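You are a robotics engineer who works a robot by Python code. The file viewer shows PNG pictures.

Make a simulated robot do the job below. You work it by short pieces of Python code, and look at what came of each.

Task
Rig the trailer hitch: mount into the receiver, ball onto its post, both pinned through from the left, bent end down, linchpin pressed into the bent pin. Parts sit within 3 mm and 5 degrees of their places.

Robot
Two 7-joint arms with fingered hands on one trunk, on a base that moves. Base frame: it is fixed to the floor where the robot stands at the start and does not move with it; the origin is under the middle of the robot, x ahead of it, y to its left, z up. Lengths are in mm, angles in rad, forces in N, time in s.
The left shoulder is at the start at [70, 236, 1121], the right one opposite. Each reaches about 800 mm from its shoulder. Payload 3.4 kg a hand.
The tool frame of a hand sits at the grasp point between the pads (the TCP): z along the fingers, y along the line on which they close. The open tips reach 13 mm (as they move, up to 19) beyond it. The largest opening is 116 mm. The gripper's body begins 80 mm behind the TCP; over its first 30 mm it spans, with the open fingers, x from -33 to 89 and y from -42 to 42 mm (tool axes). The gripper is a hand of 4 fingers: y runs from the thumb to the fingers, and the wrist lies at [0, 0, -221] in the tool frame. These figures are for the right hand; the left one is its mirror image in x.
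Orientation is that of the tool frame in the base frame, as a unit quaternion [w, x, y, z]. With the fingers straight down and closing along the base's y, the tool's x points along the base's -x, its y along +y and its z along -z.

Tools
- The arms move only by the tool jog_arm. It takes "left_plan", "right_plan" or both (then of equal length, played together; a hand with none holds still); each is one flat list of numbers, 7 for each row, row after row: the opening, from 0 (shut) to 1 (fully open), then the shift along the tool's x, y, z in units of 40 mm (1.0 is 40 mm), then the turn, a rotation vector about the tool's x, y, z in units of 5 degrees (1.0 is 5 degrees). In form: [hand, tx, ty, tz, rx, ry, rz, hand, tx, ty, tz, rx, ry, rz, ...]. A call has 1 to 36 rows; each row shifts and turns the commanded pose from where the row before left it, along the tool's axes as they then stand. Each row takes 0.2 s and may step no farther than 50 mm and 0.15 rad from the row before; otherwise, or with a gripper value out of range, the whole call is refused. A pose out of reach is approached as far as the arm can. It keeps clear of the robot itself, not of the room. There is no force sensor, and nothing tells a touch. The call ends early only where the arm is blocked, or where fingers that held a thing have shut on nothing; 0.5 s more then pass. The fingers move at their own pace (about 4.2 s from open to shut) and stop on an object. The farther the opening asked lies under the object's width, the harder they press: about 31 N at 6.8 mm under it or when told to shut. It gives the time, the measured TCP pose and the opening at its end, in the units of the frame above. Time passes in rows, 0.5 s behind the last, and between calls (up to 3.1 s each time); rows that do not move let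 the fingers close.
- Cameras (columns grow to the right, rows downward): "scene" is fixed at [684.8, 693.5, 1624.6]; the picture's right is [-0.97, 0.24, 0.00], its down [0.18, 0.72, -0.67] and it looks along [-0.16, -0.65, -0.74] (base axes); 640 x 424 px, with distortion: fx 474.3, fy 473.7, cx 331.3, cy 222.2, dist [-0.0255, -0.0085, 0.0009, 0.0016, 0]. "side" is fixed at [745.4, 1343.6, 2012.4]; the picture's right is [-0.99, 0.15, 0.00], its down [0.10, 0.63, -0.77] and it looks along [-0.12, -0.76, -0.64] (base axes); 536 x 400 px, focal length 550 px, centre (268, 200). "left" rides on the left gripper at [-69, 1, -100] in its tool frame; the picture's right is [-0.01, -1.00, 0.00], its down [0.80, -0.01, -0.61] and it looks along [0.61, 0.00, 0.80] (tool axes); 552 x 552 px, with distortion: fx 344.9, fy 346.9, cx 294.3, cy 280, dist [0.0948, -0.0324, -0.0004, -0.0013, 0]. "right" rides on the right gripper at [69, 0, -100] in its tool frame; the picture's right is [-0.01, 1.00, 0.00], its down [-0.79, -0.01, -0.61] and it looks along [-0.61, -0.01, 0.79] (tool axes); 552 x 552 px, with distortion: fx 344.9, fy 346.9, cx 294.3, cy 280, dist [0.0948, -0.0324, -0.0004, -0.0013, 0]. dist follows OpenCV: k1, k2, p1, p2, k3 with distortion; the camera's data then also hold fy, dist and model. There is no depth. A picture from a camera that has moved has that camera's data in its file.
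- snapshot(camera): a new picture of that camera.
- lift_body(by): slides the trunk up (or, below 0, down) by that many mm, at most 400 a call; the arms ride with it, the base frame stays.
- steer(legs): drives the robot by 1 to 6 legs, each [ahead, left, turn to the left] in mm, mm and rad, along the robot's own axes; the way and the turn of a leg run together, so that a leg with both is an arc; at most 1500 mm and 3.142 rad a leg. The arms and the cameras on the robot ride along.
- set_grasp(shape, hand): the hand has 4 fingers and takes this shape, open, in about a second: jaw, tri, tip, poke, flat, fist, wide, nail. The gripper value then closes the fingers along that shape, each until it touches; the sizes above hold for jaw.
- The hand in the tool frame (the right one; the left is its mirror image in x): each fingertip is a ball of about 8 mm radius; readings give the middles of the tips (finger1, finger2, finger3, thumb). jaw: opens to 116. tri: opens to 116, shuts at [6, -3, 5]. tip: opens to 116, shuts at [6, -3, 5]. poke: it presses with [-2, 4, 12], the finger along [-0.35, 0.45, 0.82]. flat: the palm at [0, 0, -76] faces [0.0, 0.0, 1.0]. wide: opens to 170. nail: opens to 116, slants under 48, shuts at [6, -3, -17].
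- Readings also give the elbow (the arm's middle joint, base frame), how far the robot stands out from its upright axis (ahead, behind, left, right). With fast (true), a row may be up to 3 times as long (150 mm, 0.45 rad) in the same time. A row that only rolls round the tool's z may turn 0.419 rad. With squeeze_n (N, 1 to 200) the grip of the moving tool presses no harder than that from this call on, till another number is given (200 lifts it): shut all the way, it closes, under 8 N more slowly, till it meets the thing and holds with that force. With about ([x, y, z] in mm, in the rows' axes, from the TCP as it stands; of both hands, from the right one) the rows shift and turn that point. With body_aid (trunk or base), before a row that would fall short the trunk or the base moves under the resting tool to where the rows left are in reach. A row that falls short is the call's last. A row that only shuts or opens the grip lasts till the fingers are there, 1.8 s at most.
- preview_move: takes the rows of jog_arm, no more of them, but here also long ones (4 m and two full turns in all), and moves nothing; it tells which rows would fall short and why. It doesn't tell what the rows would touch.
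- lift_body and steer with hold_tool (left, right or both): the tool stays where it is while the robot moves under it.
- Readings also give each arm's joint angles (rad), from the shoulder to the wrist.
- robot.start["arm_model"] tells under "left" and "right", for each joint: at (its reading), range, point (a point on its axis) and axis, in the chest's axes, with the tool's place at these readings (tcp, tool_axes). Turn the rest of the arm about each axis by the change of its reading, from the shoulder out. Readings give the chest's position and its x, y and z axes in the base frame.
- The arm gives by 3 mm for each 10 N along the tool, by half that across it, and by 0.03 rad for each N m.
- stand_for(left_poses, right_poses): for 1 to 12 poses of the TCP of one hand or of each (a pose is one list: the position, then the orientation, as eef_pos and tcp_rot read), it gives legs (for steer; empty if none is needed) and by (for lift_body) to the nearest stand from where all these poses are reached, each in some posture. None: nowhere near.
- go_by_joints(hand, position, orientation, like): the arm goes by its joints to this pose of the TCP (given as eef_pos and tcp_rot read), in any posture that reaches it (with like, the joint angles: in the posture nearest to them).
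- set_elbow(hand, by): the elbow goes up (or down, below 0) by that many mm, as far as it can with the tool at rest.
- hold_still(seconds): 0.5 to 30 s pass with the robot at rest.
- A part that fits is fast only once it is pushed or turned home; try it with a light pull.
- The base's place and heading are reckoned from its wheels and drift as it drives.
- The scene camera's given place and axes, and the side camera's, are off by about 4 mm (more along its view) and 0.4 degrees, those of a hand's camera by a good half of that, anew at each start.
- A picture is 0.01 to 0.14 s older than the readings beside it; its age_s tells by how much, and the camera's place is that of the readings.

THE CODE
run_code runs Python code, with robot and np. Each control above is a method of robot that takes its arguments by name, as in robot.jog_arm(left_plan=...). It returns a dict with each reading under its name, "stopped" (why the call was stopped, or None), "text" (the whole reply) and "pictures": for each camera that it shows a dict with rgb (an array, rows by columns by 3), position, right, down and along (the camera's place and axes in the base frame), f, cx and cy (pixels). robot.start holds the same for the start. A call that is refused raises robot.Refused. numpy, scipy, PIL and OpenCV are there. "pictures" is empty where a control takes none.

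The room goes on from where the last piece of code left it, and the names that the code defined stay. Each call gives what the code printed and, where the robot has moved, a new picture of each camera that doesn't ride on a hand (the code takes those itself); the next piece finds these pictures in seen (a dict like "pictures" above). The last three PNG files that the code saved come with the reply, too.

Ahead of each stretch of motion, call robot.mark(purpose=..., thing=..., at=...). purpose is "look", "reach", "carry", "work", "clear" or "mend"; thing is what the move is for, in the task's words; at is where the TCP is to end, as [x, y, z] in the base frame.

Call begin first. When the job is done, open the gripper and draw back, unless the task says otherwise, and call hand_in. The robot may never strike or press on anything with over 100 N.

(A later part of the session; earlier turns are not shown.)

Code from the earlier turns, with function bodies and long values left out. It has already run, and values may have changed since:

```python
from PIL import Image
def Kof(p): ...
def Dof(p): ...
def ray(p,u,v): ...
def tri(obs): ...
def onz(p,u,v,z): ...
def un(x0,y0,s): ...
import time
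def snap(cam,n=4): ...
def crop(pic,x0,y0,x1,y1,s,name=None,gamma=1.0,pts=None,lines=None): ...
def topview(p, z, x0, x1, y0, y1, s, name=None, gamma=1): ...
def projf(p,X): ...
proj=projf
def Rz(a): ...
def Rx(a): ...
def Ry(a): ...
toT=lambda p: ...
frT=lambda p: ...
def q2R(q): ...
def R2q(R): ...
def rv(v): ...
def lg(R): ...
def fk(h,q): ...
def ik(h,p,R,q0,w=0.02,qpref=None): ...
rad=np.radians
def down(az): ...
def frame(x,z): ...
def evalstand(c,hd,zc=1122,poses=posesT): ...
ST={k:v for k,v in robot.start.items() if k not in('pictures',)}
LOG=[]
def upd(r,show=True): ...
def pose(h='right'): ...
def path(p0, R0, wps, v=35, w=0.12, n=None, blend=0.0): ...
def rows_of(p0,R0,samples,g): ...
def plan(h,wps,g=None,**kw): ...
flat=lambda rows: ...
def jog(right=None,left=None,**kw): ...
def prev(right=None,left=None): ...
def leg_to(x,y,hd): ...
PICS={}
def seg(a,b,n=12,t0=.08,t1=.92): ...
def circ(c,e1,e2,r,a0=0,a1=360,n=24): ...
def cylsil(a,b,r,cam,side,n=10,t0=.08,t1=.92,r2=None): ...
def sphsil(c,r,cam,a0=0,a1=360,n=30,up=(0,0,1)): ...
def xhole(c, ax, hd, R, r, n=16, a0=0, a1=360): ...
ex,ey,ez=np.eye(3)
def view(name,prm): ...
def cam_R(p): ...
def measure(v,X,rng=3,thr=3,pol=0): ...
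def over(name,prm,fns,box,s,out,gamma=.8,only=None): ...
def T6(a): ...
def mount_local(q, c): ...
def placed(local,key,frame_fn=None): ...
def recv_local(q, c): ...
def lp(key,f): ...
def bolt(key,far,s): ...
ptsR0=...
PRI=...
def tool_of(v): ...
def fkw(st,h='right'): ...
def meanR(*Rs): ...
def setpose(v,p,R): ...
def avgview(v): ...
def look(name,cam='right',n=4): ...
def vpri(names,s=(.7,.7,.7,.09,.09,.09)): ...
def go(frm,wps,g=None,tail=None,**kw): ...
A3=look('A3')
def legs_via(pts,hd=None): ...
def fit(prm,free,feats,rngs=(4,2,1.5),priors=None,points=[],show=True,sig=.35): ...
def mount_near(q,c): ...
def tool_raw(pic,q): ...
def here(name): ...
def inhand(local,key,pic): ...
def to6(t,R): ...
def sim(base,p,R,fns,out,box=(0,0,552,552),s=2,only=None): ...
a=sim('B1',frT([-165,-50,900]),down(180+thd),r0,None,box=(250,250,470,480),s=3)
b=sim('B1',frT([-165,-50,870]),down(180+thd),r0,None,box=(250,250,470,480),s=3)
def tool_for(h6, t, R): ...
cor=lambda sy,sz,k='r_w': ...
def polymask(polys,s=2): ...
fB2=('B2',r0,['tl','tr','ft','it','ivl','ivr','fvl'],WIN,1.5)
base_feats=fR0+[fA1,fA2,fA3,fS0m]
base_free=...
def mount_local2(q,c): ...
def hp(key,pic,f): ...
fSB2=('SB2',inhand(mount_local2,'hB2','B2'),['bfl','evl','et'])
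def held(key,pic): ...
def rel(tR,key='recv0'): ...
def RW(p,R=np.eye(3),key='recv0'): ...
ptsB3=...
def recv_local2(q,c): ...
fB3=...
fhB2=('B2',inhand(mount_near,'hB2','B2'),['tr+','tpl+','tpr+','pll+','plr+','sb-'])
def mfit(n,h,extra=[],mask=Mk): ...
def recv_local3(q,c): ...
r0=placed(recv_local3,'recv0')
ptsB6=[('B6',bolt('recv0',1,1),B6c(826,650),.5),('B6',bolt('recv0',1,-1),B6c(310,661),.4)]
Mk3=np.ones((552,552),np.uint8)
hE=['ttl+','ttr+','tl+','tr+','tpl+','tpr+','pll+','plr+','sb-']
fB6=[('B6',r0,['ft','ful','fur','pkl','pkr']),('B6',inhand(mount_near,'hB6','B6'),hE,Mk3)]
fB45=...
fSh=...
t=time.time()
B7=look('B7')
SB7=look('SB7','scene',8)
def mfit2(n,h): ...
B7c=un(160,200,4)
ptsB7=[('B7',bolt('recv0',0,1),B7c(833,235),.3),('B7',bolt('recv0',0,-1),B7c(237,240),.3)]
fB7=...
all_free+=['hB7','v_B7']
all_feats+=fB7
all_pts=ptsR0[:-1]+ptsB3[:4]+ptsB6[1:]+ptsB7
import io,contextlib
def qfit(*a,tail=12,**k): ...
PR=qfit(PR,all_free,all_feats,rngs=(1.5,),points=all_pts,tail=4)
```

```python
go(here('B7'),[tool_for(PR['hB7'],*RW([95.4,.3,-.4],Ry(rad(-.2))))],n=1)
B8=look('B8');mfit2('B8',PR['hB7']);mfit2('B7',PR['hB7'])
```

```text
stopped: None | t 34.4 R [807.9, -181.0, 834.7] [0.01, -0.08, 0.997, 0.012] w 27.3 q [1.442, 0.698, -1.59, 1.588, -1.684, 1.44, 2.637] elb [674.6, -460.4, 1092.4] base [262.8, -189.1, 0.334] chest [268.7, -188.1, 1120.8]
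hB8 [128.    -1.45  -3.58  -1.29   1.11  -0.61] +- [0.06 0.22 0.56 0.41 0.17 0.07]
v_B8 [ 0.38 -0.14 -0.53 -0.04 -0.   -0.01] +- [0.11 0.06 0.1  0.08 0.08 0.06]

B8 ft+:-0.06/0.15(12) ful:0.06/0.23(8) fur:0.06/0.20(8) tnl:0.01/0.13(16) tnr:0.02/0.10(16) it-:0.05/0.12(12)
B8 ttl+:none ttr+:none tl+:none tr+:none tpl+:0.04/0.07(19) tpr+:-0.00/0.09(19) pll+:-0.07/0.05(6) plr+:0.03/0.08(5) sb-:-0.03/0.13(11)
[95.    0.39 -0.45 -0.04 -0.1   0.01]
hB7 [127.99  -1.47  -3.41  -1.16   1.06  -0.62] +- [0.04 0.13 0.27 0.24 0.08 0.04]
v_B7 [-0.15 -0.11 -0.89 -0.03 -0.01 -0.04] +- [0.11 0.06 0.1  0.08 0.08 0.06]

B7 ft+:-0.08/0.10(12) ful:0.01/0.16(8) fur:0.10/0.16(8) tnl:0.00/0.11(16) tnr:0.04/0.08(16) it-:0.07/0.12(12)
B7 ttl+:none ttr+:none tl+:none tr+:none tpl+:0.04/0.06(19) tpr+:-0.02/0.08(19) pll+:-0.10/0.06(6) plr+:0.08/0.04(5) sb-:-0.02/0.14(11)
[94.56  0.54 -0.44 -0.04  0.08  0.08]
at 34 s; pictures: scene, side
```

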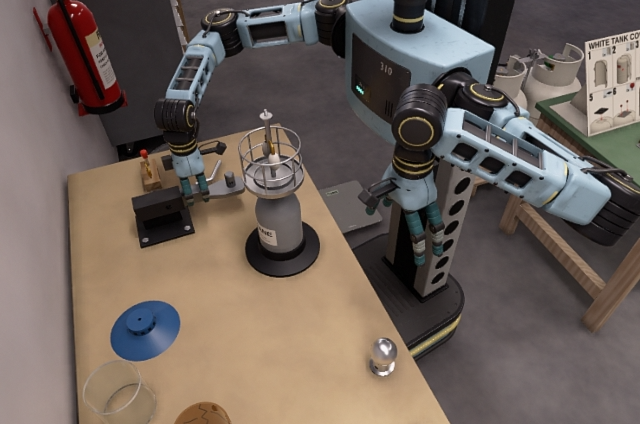

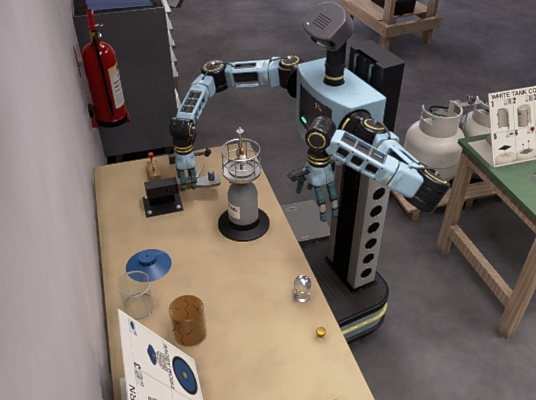

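```python
p,R=tool_of(B8)
robot.mark(purpose='clear',thing='mount',at=[float(x) for x in p+[-15,-3,85]])
rows=np.vstack([[[.55,0,0,0,0,0,0]],rows_of(p,R,path(p,R,[(p+[-15,-3,85],R)],v=22),1.0)])
jog(rows)
B9=look('B9');SB9=look('SB9','scene',6);vpri(['B9'])
def onrecv(local,key): return placed(local,key,lambda q:T6(q['recv0']))
PR['mountR']=np.array([95,0,.5,0,-.8,0]);mR=onrecv(mount_local2,'mountR');mnR=onrecv(mount_near,'mountR')
over('B9',PR,[r0,mR],(0,0,552,552),2,'a.png',.6)
```

```text
stopped: None | t 37.7 R [792.1, -184.3, 919.4] [0.013, -0.081, 0.997, 0.011] w 115.5 q [1.59, 0.742, -1.532, 1.684, -1.566, 1.588, 2.684] elb [667.1, -470.7, 1128.0] base [262.8, -189.1, 0.334] chest [266.2, -188.4, 1120.6]
code14:8: RuntimeWarning: invalid value encountered in sqrt
  c=r/D;o=(c*d+side*np.sqrt(1-c*c)*e);return seg(a+r*o,b+(r if r2 is None else r2)*o,n,t0,t1)
code3:22: RuntimeWarning: invalid value encountered in cast
  uv=f(proj(pic,L)); cv2.polylines(c,[(np.clip(uv,-1e4,1e4)*16).astype(np.int32)],False,(0,255,0),1,cv2.LINE_AA,4)
at 38 s; pictures: scene, side, a.png
```

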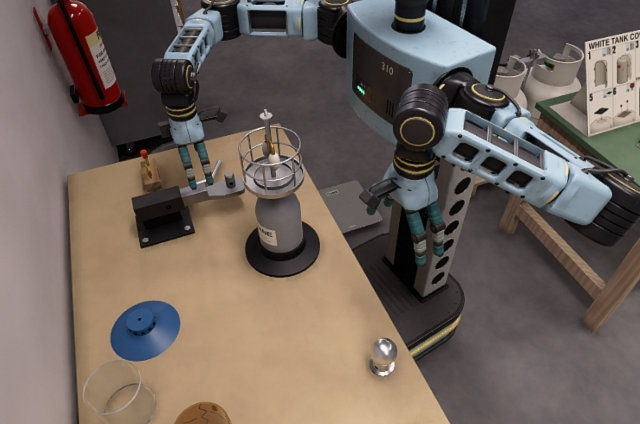

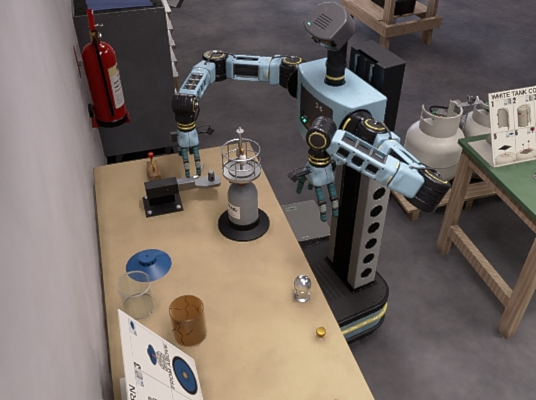

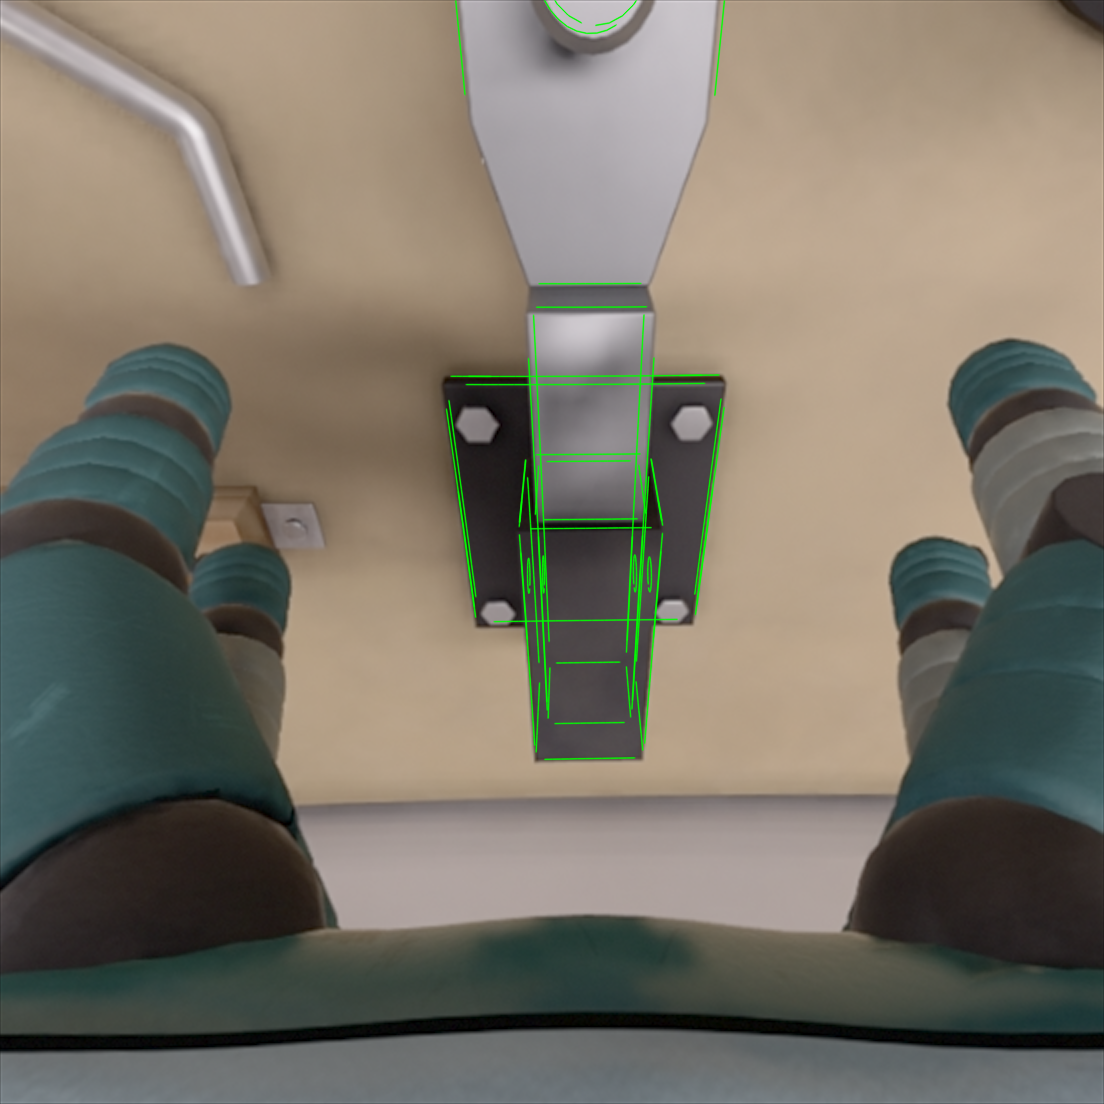

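```python
import warnings;warnings.filterwarnings('ignore')
def ball_local(q,c):
    # origin: middle of the underside; x along the cross hole
    C={};az=np.degrees(np.arctan2(c[1],c[0]))
    C['fb']=circ([0,0,0],ex,ey,q['b_fr'],az-85,az+85,30);C['ftop']=circ([0,0,q['b_ft']],ex,ey,q['b_fr'],az-60,az+60,20)
    C['nb']=circ([0,0,q['b_ft']],ex,ey,q['b_nr'],az-75,az+75,20)
    C['sph']=sphsil(np.array([0,0,q['b_z']]),q['b_r'],c,-130,130,36)
    C['top']=circ([0,0,q['b_z']+np.sqrt(q['b_r']**2-q['b_tr']**2)],ex,ey,q['b_tr'])
    C['h+']=C['hp']=xhole([0,0,q['b_hz']],ez,ex,q['b_nr'],q['b_hr']);C['hm']=xhole([0,0,q['b_hz']],ez,-ex,q['b_nr'],q['b_hr']);C.pop('h+')
    for s,n in((1,'l'),(-1,'r')): C['n'+n]=cylsil([0,0,q['b_ft']],[0,0,30],q['b_nr'],c,s)
    return C
PR.update(b_fr=24,b_ft=4,b_nr=16.5,b_z=58,b_r=24,b_tr=9,b_hz=15,b_hr=4.25,ballA=np.array([488,312,758,0,0,215.]))
bA=placed(ball_local,'ballA')
Ac=un(315,110,10)
hole=lambda key,s:lp(key,lambda q:[s*(q['b_nr']-.3),0,q['b_hz']])
PRI['ballA']=([488,312,758,0,0,215.],[30,30,.1,.02,.02,40])
PR=fit(PR,['ballA','b_z'],[],rngs=(1,),points=[('A1',hole('ballA',1),Ac(415,255),.5),('A1',lp('ballA',lambda q:[0,0,q['b_z']]),Ac(522,632),1),('S0',hole('ballA',-1),B7(814,611),.5),('S0',lp('ballA',lambda q:[0,0,q['b_z']]),B7(868,495),.5),('S0',lp('ballA',lambda q:[0,0,3]),B7(857,599),.5)])
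a=over('A1',PR,bA,(315,110,415,220),6,None);b=over('S0',PR,bA,(358,330,408,385),12,None);Image.fromarray(np.hstack([a,b])).save('a.png')
```

```text
Traceback (most recent call last):
  File "code41", line 18, in <module>
    PR=fit(PR,['ballA','b_z'],[],rngs=(1,),points=[('A1',hole('ballA',1),Ac(415,255),.5),('A1',lp('ballA',lambda q:[0,0,q['b_z']]),Ac(522,632),1),('S0',hole('ballA',-1),B7(814,611),.5),('S0',lp('ballA',lambda q:[0,0,q['b_z']]),B7(868,495),.5),('S0',lp('ballA',lambda q:[0,0,3]),B7(857,599),.5)])
                                                                                                                                                                         ~~^^^^^^^^^
TypeError: 'dict' object is not callable
at 38 s; pictures: none, as the robot has not moved
```

```python
U7=un(260,280,7)
PR=fit(PR,['ballA','b_z'],[],rngs=(1,),points=[('A1',hole('ballA',1),Ac(415,255),.5),('A1',lp('ballA',lambda q:[0,0,q['b_z']]),Ac(522,632),1),('S0',hole('ballA',-1),U7(814,611),.5),('S0',lp('ballA',lambda q:[0,0,q['b_z']]),U7(868,495),.5),('S0',lp('ballA',lambda q:[0,0,3]),U7(857,599),.5)])
a=over('A1',PR,bA,(315,110,415,220),6,None);b=over('S0',PR,bA,(358,330,408,385),12,None);Image.fromarray(np.hstack([a,b])).save('a.png')
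```

```text
ballA [489.36 309.93 757.97  -0.     0.   212.1 ] +- [0.31 0.35 0.1  0.02 0.02 1.55]
b_z 54.95 +- [1.35]; 
A1 [0.3 0.5]; A1 [0.08 0.88]; S0 [ 0.98 -0.55]; S0 [0.33 0.5 ]; S0 [-0.24 -1.74];
at 38 s; pictures: a.png
```

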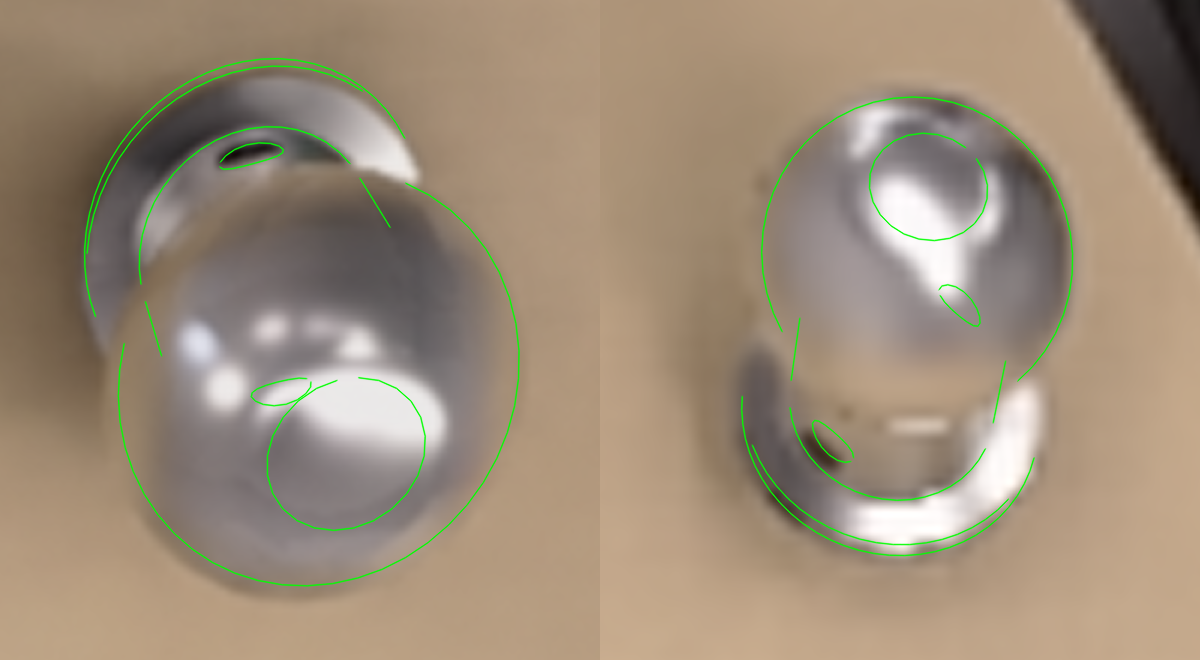

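```python
robot.mark(purpose='reach',thing='ball',at=[490.,312.,814.])
cur=tool_of(B9)
go(cur,[(frT([-190,0,900]),down(210))],v=30)
print(ST['stands out'])
B10=look('B10')
bT=toT([*ST['robot x, y, heading'][:2],0]);hT=toT(tool_of(B10)[0]);off=hT-bT;print(bT,hT)
L=legs_via([frT([-358-off[0],120,0]),frT([-358-off[0],503-off[1],0])]);print(L)
crop(B10,0,0,552,552,2,'a.png',.7);
```

```text
stopped: None | t 39.7 R [646.3, -210.6, 900.9] [-0.002, -0.258, 0.966, -0.002] w 115.5 q [1.566, 0.904, -1.562, 2.262, -1.569, 1.58, 2.737] elb [650.4, -514.5, 1119.3] base [262.8, -189.1, 0.334] chest [265.9, -188.7, 1122.0]
[398.0, 263.0, 575.0, 494.0]
[-566.    77.8    0. ] [-190.4    0.2  900.4]
[[-156.97599477816635, 72.25371529820148, 0.0], [84.6236098338675, 452.7595439730513, 0.0]]
at 40 s; pictures: scene, side, a.png
```

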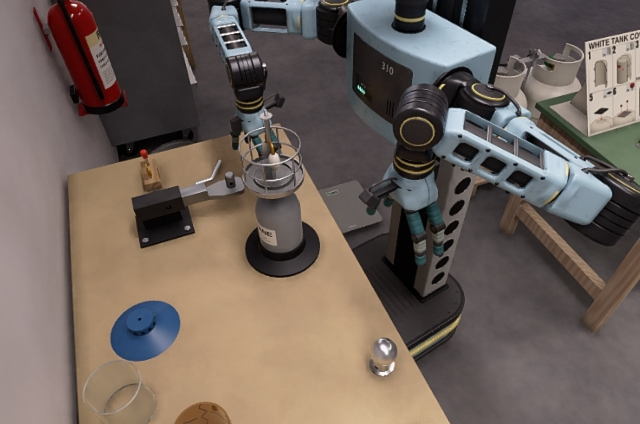

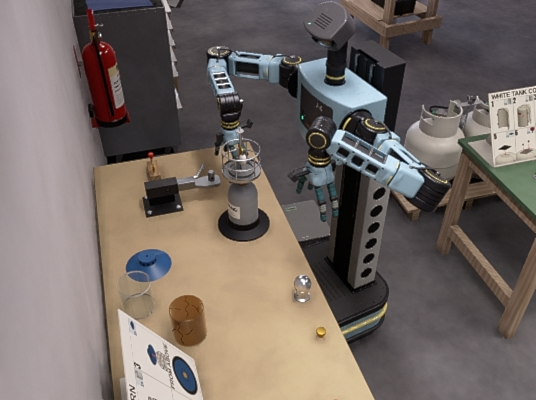

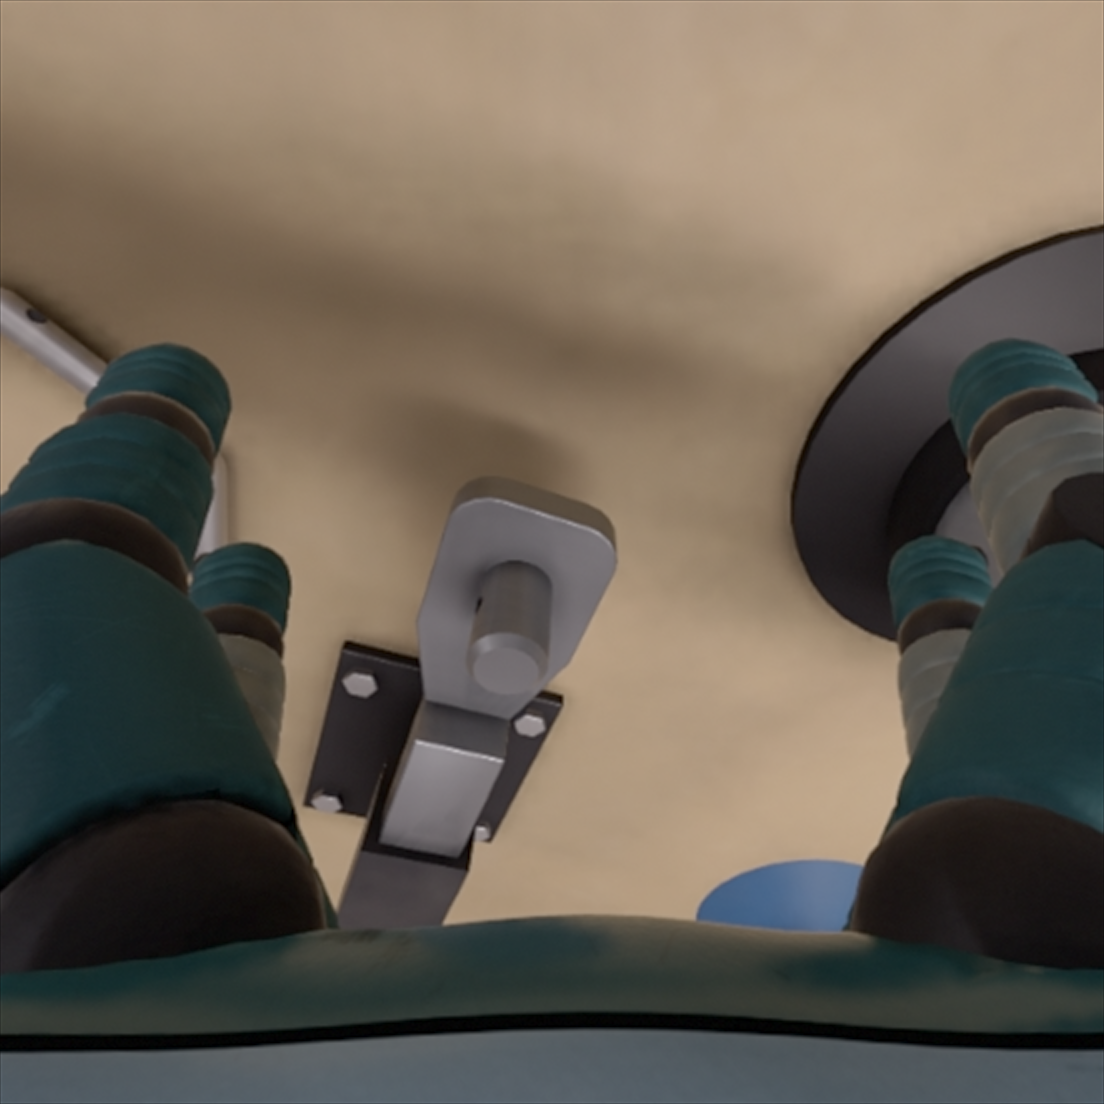

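```python
upd(robot.steer(legs=L));STAND='C';PR['od_C']=np.zeros(3);PRI['od_C']=(np.zeros(3),[10,10,.6])
C1=look('C1');vpri(['C1','B10']);over('C1',PR,bA,(200,200,400,400),5.5,'a.png',.7);crop(C1,220,220,380,380,7,'b.png',.7);
```

```text
stopped: None | t 43.7 R [407.9, 264.9, 899.2] [-0.002, -0.258, 0.966, -0.001] w 115.5 q [1.566, 0.904, -1.562, 2.262, -1.569, 1.58, 2.737] elb [413.1, -36.4, 1119.4] base [25.1, 287.0, 0.327] chest [26.4, 286.6, 1120.8]
at 44 s; pictures: scene, side, a.png, b.png
```

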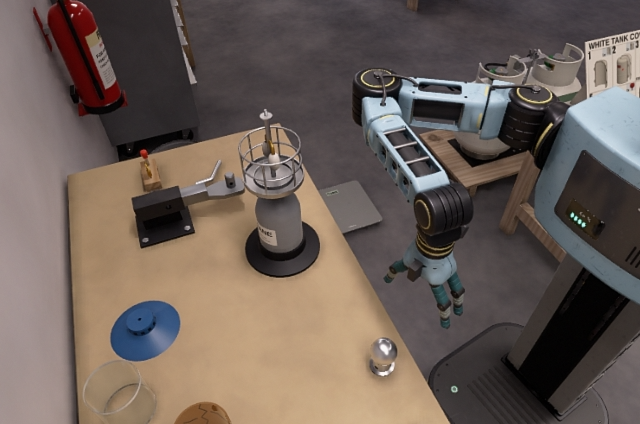

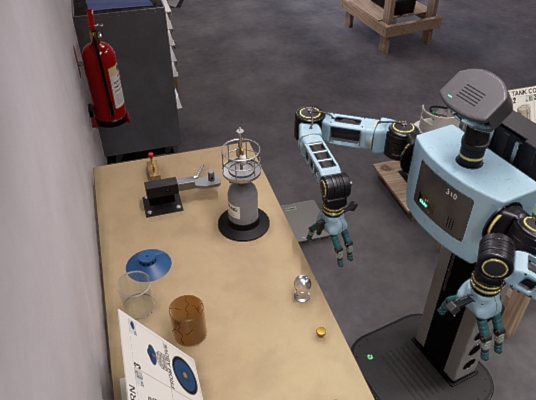

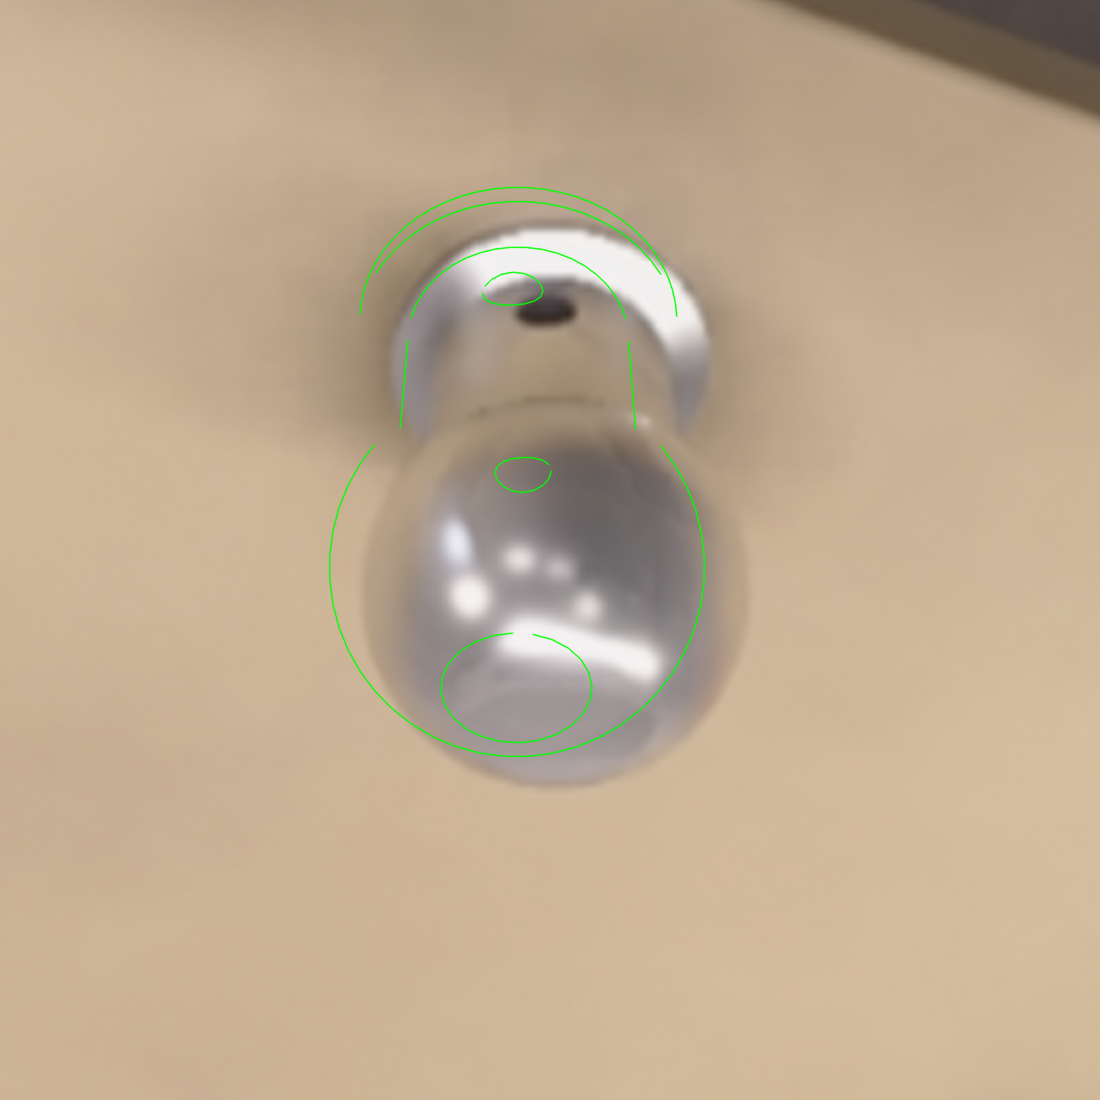

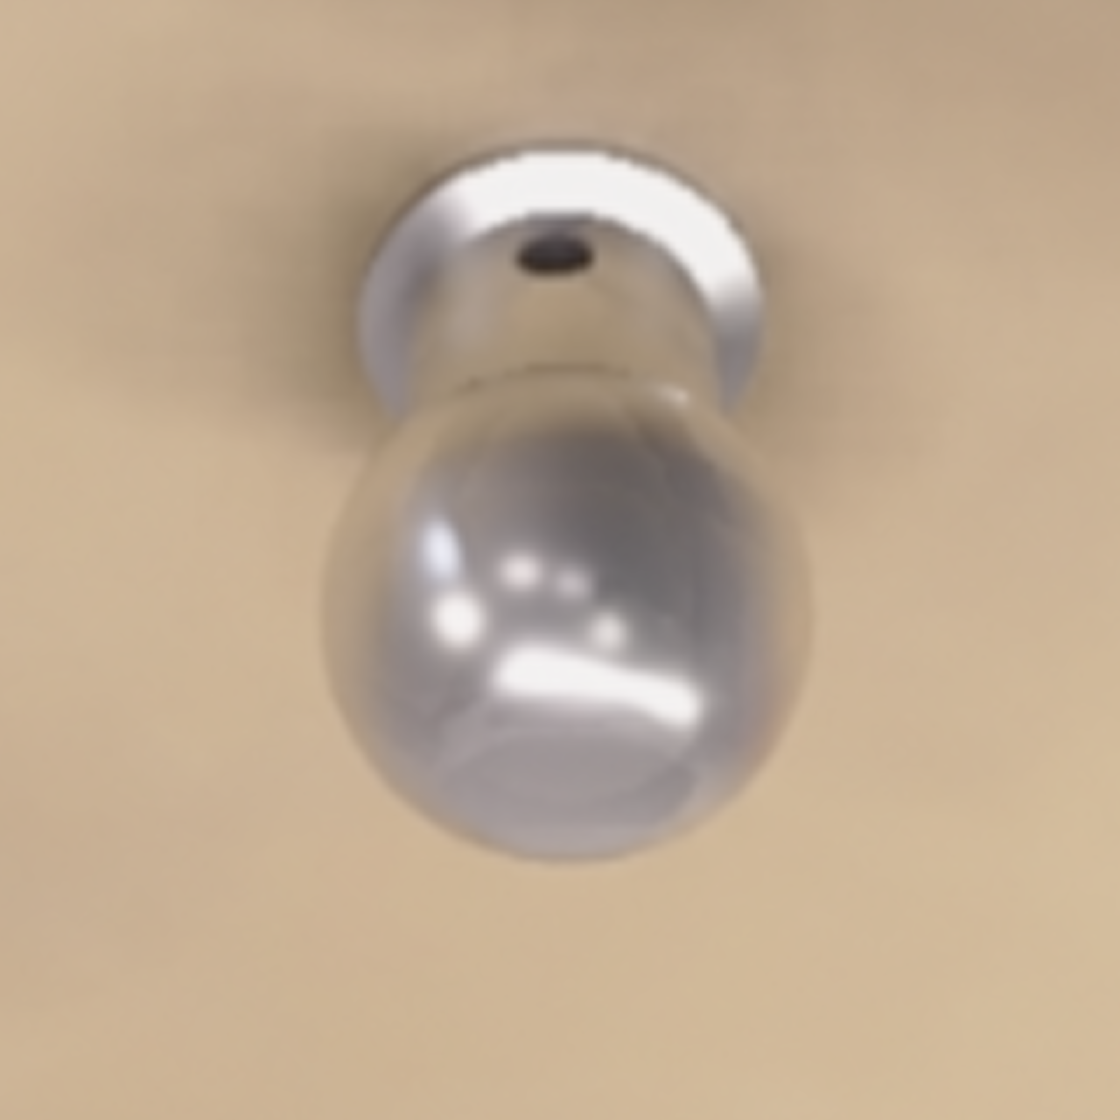

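```python
Cc=un(220,220,7)
zT=PR['recv0'][2]-PR['r_pz']-PR['r_pt'];print(zT)
PRI['ballA']=([488,312,zT,0,0,215.],[30,30,.1,.02,.02,40])
PR.update(b_r=24.5,b_nr=17,b_z=53)
PR=fit(PR,['od_C','ballA','b_z'],[],rngs=(1,),points=[('C1',hole('ballA',1),Cc(555,255),.5),('C1',lp('ballA',lambda q:[0,0,q['b_z']]),Cc(568,618),.5),('A1',hole('ballA',1),Ac(415,255),.5),('A1',lp('ballA',lambda q:[0,0,q['b_z']]),Ac(522,632),1)])
BK=['b_fr','b_ft','b_nr','b_z','b_r','b_hz','b_hr']
PRI['b_hz']=(15,.3);PRI['b_ft']=(4,1.5)
fC1=[('C1',bA,['fb','nb','hp-']),('C1',bA,['sph-'],None,1.5),('A1',bA,['fb','nb','hp-']),('A1',bA,['sph-'],None,1.5)]
PR=fit(PR,['od_C','ballA','v_C1']+BK,fC1,rngs=(3,2,1.5),show=2)
a=over('A1',PR,bA,(315,110,415,220),6,None);b=over('C1',PR,bA,(250,235,350,345),6,None);Image.fromarray(np.hstack([a,b])).save('a.png')
```

```text
758.0165328368429
od_C [-0.67 -6.1   0.09] +- [3.01 2.16 0.55]
ballA [489.17 309.91 758.02  -0.     0.   213.19] +- [0.38 0.47 0.1  0.02 0.02 1.56]
b_z 55.98 +- [0.7]; 
C1 [0.02 0.16]; C1 [-0.03 -0.18]; A1 [-0.1  -0.28]; A1 [0.4  1.15]; od_C [-1.71 -7.26  0.01] +- [2.85 1.97 0.5 ]
ballA [490.95 310.49 758.02   0.     0.   211.06] +- [0.12 0.1  0.1  0.02 0.02 0.67]
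v_C1 [-0.01 -0.04 -0.69  0.03  0.03 -0.  ] +- [0.7  0.7  0.52 0.09 0.09 0.09]
b_fr 24.09 +- [0.1]; b_ft 1.98 +- [0.35]; b_nr 17.57 +- [0.15]; b_z 49.97 +- [0.32]; b_r 25.19 +- [0.11]; b_hz 15.11 +- [0.26]; b_hr 0.06 +- [0.24]; 
C1 fb:-0.03/0.15(30) nb:0.06/0.33(17) hp-:-0.04/0.08(7)
C1 sph-:0.03/0.39(9)
A1 fb:0.11/0.52(30) nb:0.08/0.48(16) hp-:0.10/0.10(8)
A1 sph-:0.28/0.72(9)
at 44 s; pictures: a.png
```

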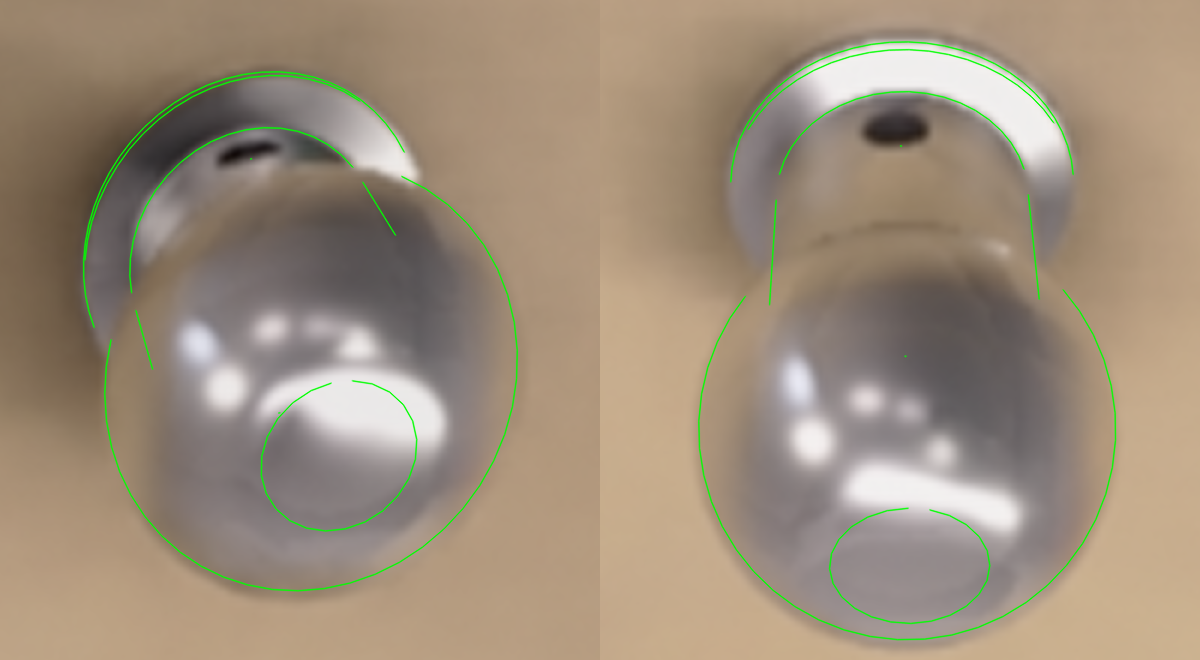

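```python
PR.update(b_hr=4.25,b_hz=14,b_z=52,b_r=25,b_ft=3);PR['ballA'][5]=213.3
v=view('C1',PR);cv=bA(PR,v['position'])
for k in('fb','nb','hp','sph'): m=measure(v,cv[k]);i=len(cv[k])//2;print(k,m[1][i].round(1),proj(v,cv[k])[i].round(),proj(v,cv[k]).mean(0).round())
PRI['b_hz']=(15,1)
PR=fit(PR,['b_hz'],[],rngs=(1,),points=[('C1',hole('ballA',1),Cc(555,255),.1)])
fC1=[('C1',bA,['fb+','hp+']),('C1',bA,['sph+'],None,1.2),('A1',bA,['fb','hp+']),('A1',bA,['sph+'],None,1.2)]
PRI['b_nr']=(17.5,.3)
PR=fit(PR,['od_C','ballA','v_C1']+BK,fC1,rngs=(3,2,1.5),show=2)
a=over('A1',PR,bA,(315,110,415,220),6,None);b=over('C1',PR,bA,(250,235,350,345),6,None);Image.fromarray(np.hstack([a,b])).save('a.png')
```

```text
fb [-0.1 -1. ] [298. 242.] [300. 250.]
nb [-0.1 -1. ] [298. 251.] [300. 256.]
hp [ 1. -0.] [304. 258.] [299. 258.]
sph [0.1 1. ] [304. 343.] [301. 319.]
b_hz 10.68 +- [0.14]; 
C1 [-0.11  0.06]; od_C [-0.52 -6.36 -0.07] +- [2.55 1.79 0.44]
ballA [490.64 310.26 758.02   0.     0.   212.21] +- [0.11 0.12 0.1  0.02 0.02 0.45]
v_C1 [-0.   -0.03 -0.64  0.03  0.01 -0.01] +- [0.7  0.7  0.4  0.08 0.09 0.09]
b_fr 23.94 +- [0.12]; b_ft 4.0 +- [1.5]; b_nr 18.26 +- [0.18]; b_z 53.99 +- [0.31]; b_r 25.18 +- [0.06]; b_hz 15.69 +- [0.39]; b_hr 4.12 +- [0.08]; 
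C1 fb+:-0.20/0.35(23) hp+:-0.01/0.14(15)
C1 sph+:-0.02/0.25(33)
A1 fb:0.25/0.56(30) hp+:0.05/0.19(16)
A1 sph+:-0.01/0.26(29)
at 44 s; pictures: a.png
```

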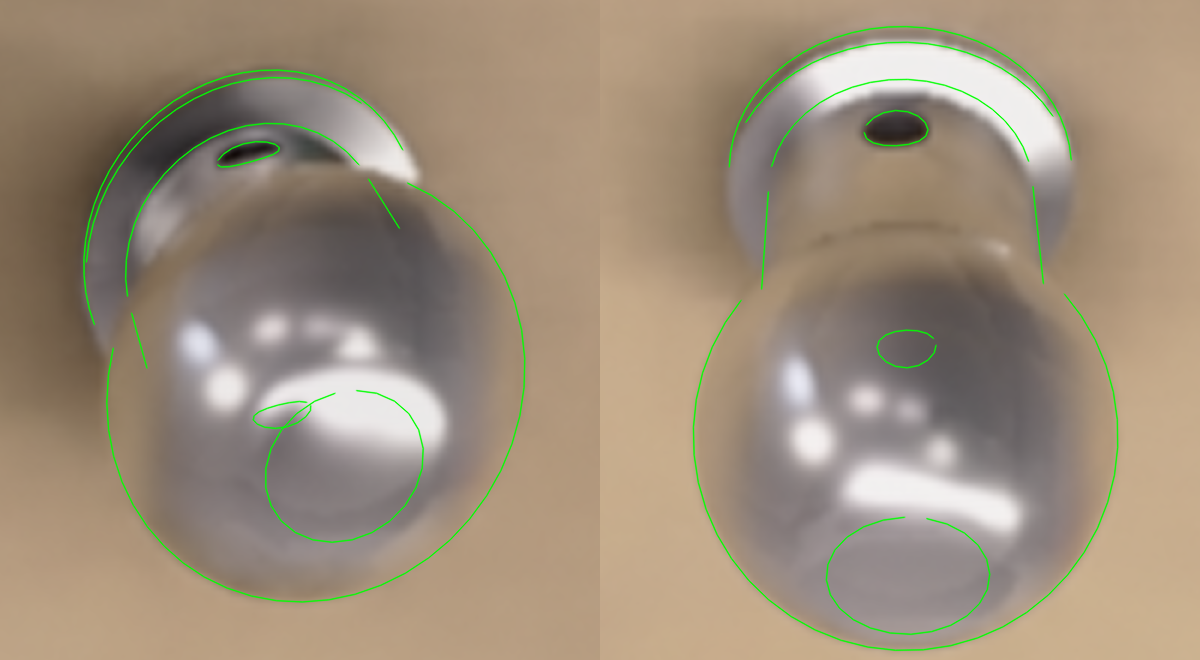

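```python
def tips_fn(pic,tips=None):
    def fn(q,c):
        p,R=tool_raw(pic,q);T_=np.array(PICS[pic]['st']['right_fingertips'] if tips is None else tips);C={}
        for i,t in enumerate(T_):
            C['f%d'%i]=sphsil(p+R@t,8,c,0,360,40,up=R@ez)
        return C
    return fn
nom=lambda w,z=4.5:[[19,w/2+8,z],[-19,w/2+8,z],[-19,-w/2-8,z],[19,-w/2-8,z]]
print(np.mean([l['right_fingertips'] for l in LOG if l['right_gripper_width']>115],0))
a=over('C1',PR,tips_fn('C1',nom(115.7,5)),(20,150,160,330),4,None);b=over('C1',PR,tips_fn('C1',nom(115.7,5)),(412,150,552,330),4,None)
Image.fromarray(np.hstack([a,b])).save('a.png')
over('A3',PR,tips_fn('A3',nom(47.7,4)),(140,160,450,330),4,'b.png',.6);print(A3['st']['right_fingertips'])
```

```text
[[ 18.62  65.62   4.46]
 [-18.52  66.26   4.8 ]
 [-19.18 -66.5    4.7 ]
 [ 19.48 -65.86   4.7 ]]
[[18.1, 31.6, 5.0], [-19.1, 32.5, 5.0], [-19.3, -31.8, 5.4], [19.3, -32.0, 4.5]]
at 44 s; pictures: a.png, b.png
```

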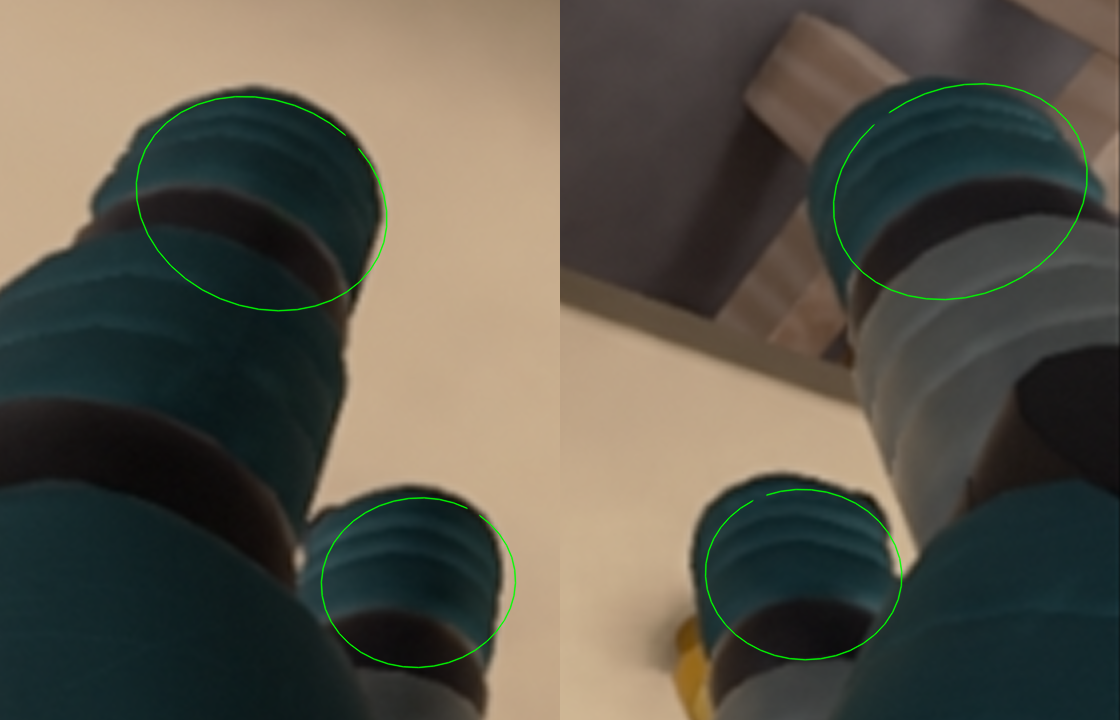

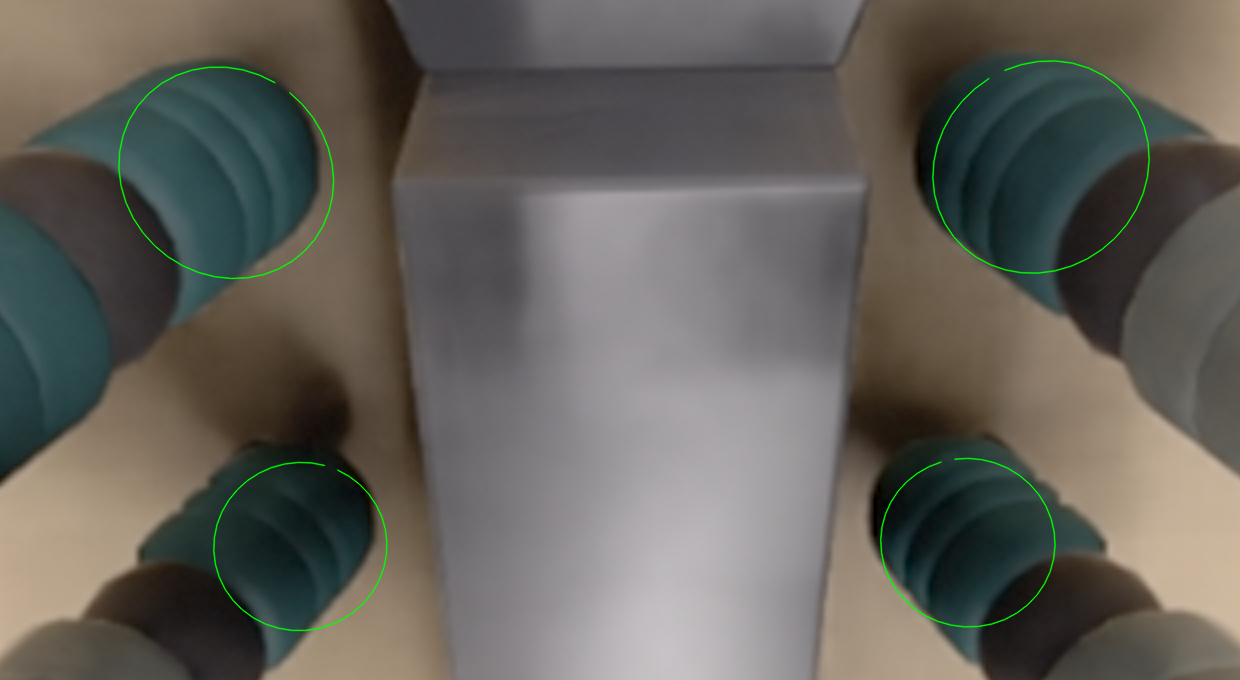

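```python
PRI['cam_right']=(np.array([.35,2.0,3.0,0,0,0]),[.25,.6,.7,.2,.07,.2])
PR=qfit(PR,all_free,all_feats,rngs=(1.5,),points=all_pts,tail=1)
zT=PR['recv0'][2]-PR['r_pz']-PR['r_pt'];print('table',zT)
PRI['ballA']=([488,312,zT,0,0,215.],[30,30,.1,.02,.02,40]);PRI['b_nr']=(18,.4);PRI['b_hz']=(15,.3)
PR=qfit(PR,['od_C','ballA','v_C1']+BK,fC1,rngs=(3,2,1.5))
over('A3',PR,tips_fn('A3',nom(47.7,4.7)),(140,160,450,330),4,'b.png',.6);
```

```text
recv0 [ 835.28 -181.79  833.44    0.      0.      8.37] +- [1.11 1.07 0.63 0.02 0.02 0.16]
mountA [623.74 375.94 773.9   -0.01   0.    91.75] +- [1.63 1.63 0.68 0.02 0.02 0.17]
od_A [-1.66 -3.66 -0.26] +- [1.36 1.59 0.18]
od_B [-4.36 -5.45 -0.08] +- [1.2  1.04 0.14]
cam_scene [-2.71 -2.5   0.32  0.06  0.08  0.32] +- [3.21 2.91 2.63 0.14 0.16 0.12]
cam_right [ 0.13  1.79  3.05  0.03 -0.    0.08] +- [0.22 0.44 0.54 0.06 0.05 0.08]
r_w 41.71 +- [0.1]; r_L 109.91 +- [0.34]; r_i 32.86 +- [0.11]; r_hx 35.14 +- [0.24]; r_p0 -3.17 +- [0.3]; r_p1 121.59 +- [0.61]; r_pw 109.12 +- [0.34]; r_pz 67.78 +- [0.48]; r_pt 7.25 +- [0.55]; r_bi 12.77 +- [0.15]; r_bz 5.88 +- [0.45]; m_w 31.59 +- [0.08]; m_h 31.05 +- [0.16]; m_L 154.74 +- [0.34]; m_hx 59.94 +- [0.17]; m_hr 6.37 +- [0.07]; m_pt 13.26 +- [0.29]; m_px 215.33 +- [0.44]; m_pw 55.07 +- [0.39]; m_ph 36.49 +- [0.26]; m_pr 11.31 +- [0.07]; m_ptr 8.96 +- [0.09]; m_phz 15.0 +- [0.25]; m_phr 4.2 +- [0.1]; m_pe 30.17 +- [0.16]; m_pw2 53.85 +- [0.18]; m_tx 189.14 +- [0.4]; m_w0 32.06 +- [0.11]; hB2 [128.02  -0.69  -2.64  -1.19   0.91  -0.64] +- [0.27 0.3  0.64 0.21 0.12 0.09]
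hB3 [128.03  -0.76  -2.78  -1.18   0.95  -0.66] +- [0.27 0.3  0.6  0.17 0.11 0.09]
hB4 [128.02  -0.82  -2.86  -1.21   0.99  -0.68] +- [0.27 0.3  0.6  0.17 0.11 0.09]
hB5 [128.03  -0.91  -2.97  -1.19   1.01  -0.71] +- [0.27 0.3  0.59 0.17 0.11 0.09]
hB6 [128.03  -1.01  -3.07  -1.11   1.05  -0.77] +- [0.27 0.29 0.58 0.18 0.12 0.09]
hB7 [128.03  -1.04  -3.24  -1.12   1.11  -0.78] +- [0.27 0.28 0.57 0.27 0.13 0.08]
R0 [-0.03 -0.07]; R0 [-0.36  0.11]; R0 [-0.24  0.25]; R0 [-0.08  0.09]; S0 [ 0.37 -0.37]; S0 [-0.07 -0.33]; B3 [-0.22  0.03]; B3 [-0.3  -0.16]; B3 [-0.25 -0.03]; B3 [0.49 0.05]; B6 [0.46 0.12]; B7 [-0.1   0.05]; B7 [-0.31 -0.27]; 
table 758.4123188769079
od_C [ 0.56 -6.94 -0.08] +- [2.54 1.78 0.44]
ballA [491.73 310.25 758.42   0.     0.   212.17] +- [0.1  0.12 0.1  0.02 0.02 0.44]
b_fr 24.11 +- [0.11]; b_ft 4.0 +- [1.5]; b_nr 18.36 +- [0.17]; b_z 53.54 +- [0.3]; b_r 25.18 +- [0.06]; b_hz 15.34 +- [0.25]; b_hr 4.13 +- [0.08]; 
C1 fb+:-0.21/0.31(23) hp+:0.00/0.19(15)
C1 sph+:-0.02/0.25(33)
A1 fb:0.33/0.55(30) hp+:0.06/0.18(16)
A1 sph+:-0.01/0.26(29)
at 44 s; pictures: b.png
```

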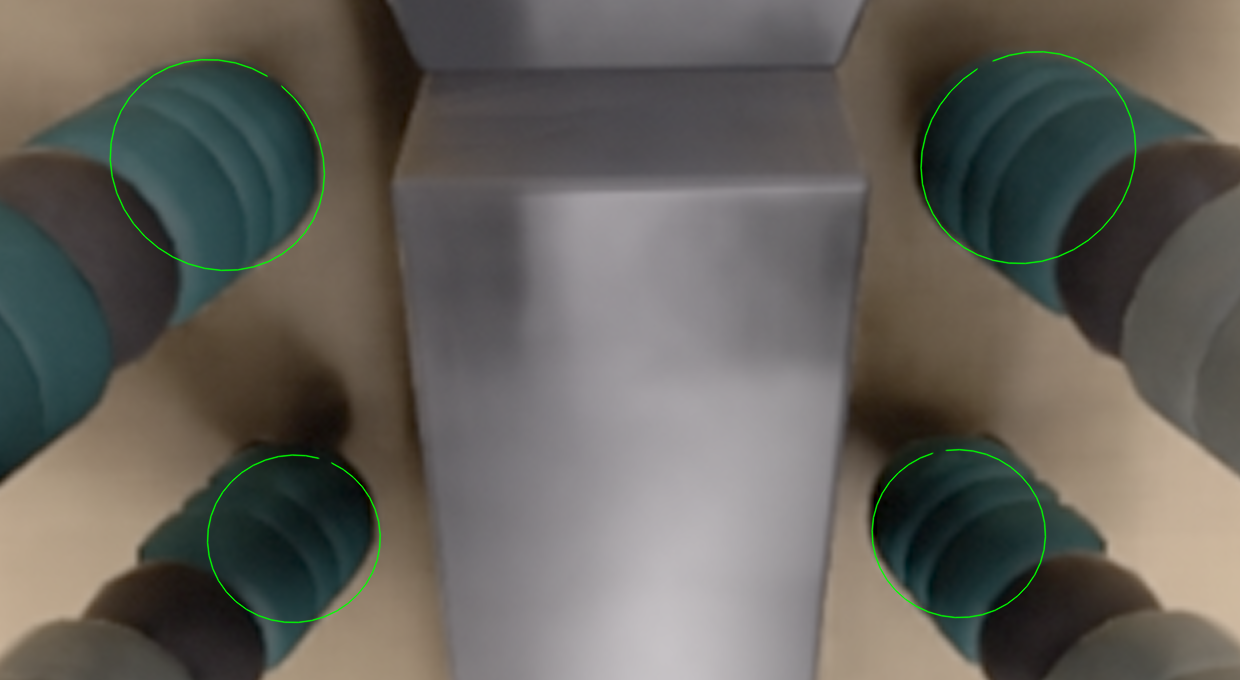

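```python
bc=np.array(PR['ballA'][:3])+[0,0,PR['b_z']+1];Rb_=down(PR['ballA'][5])
go(here('C1'),[(bc+[-8,-5,48],Rb_),(bc,Rb_)],g=.52,v=22,blend=1)
C2=look('C2');vpri(['C2'])
PR=qfit(PR,['v_C2'],[('C2',bA,['fb','hp+']),('C2',bA,['sph+'],None,1.2)],rngs=(5,3,1.5),show=2)
p,R=here('C2');print('ball centre in tool',R.T@(bc-[0,0,1]-p))
over('C2',PR,bA,(130,60,460,360),3.5,'a.png',.7);
```

```text
stopped: None | t 46.0 R [492.4, 318.6, 814.2] [0.0, -0.277, 0.961, 0.0] w 60.1 q [1.414, 0.668, -1.646, 1.794, -1.733, 1.431, 2.482] elb [430.2, 19.8, 1084.7] base [25.1, 287.0, 0.327] chest [26.9, 287.8, 1121.6]
v_C2 [-0.78 -1.16 -0.7  -0.02  0.04 -0.  ] +- [0.08 0.06 0.1  0.07 0.08 0.09]

C2 fb:0.17/0.62(19) hp+:-0.17/0.19(16)
C2 sph+:0.12/0.49(23)

ball centre in tool [-0.01003005 -0.51491419  1.31585239]
at 46 s; pictures: scene, side, a.png
```

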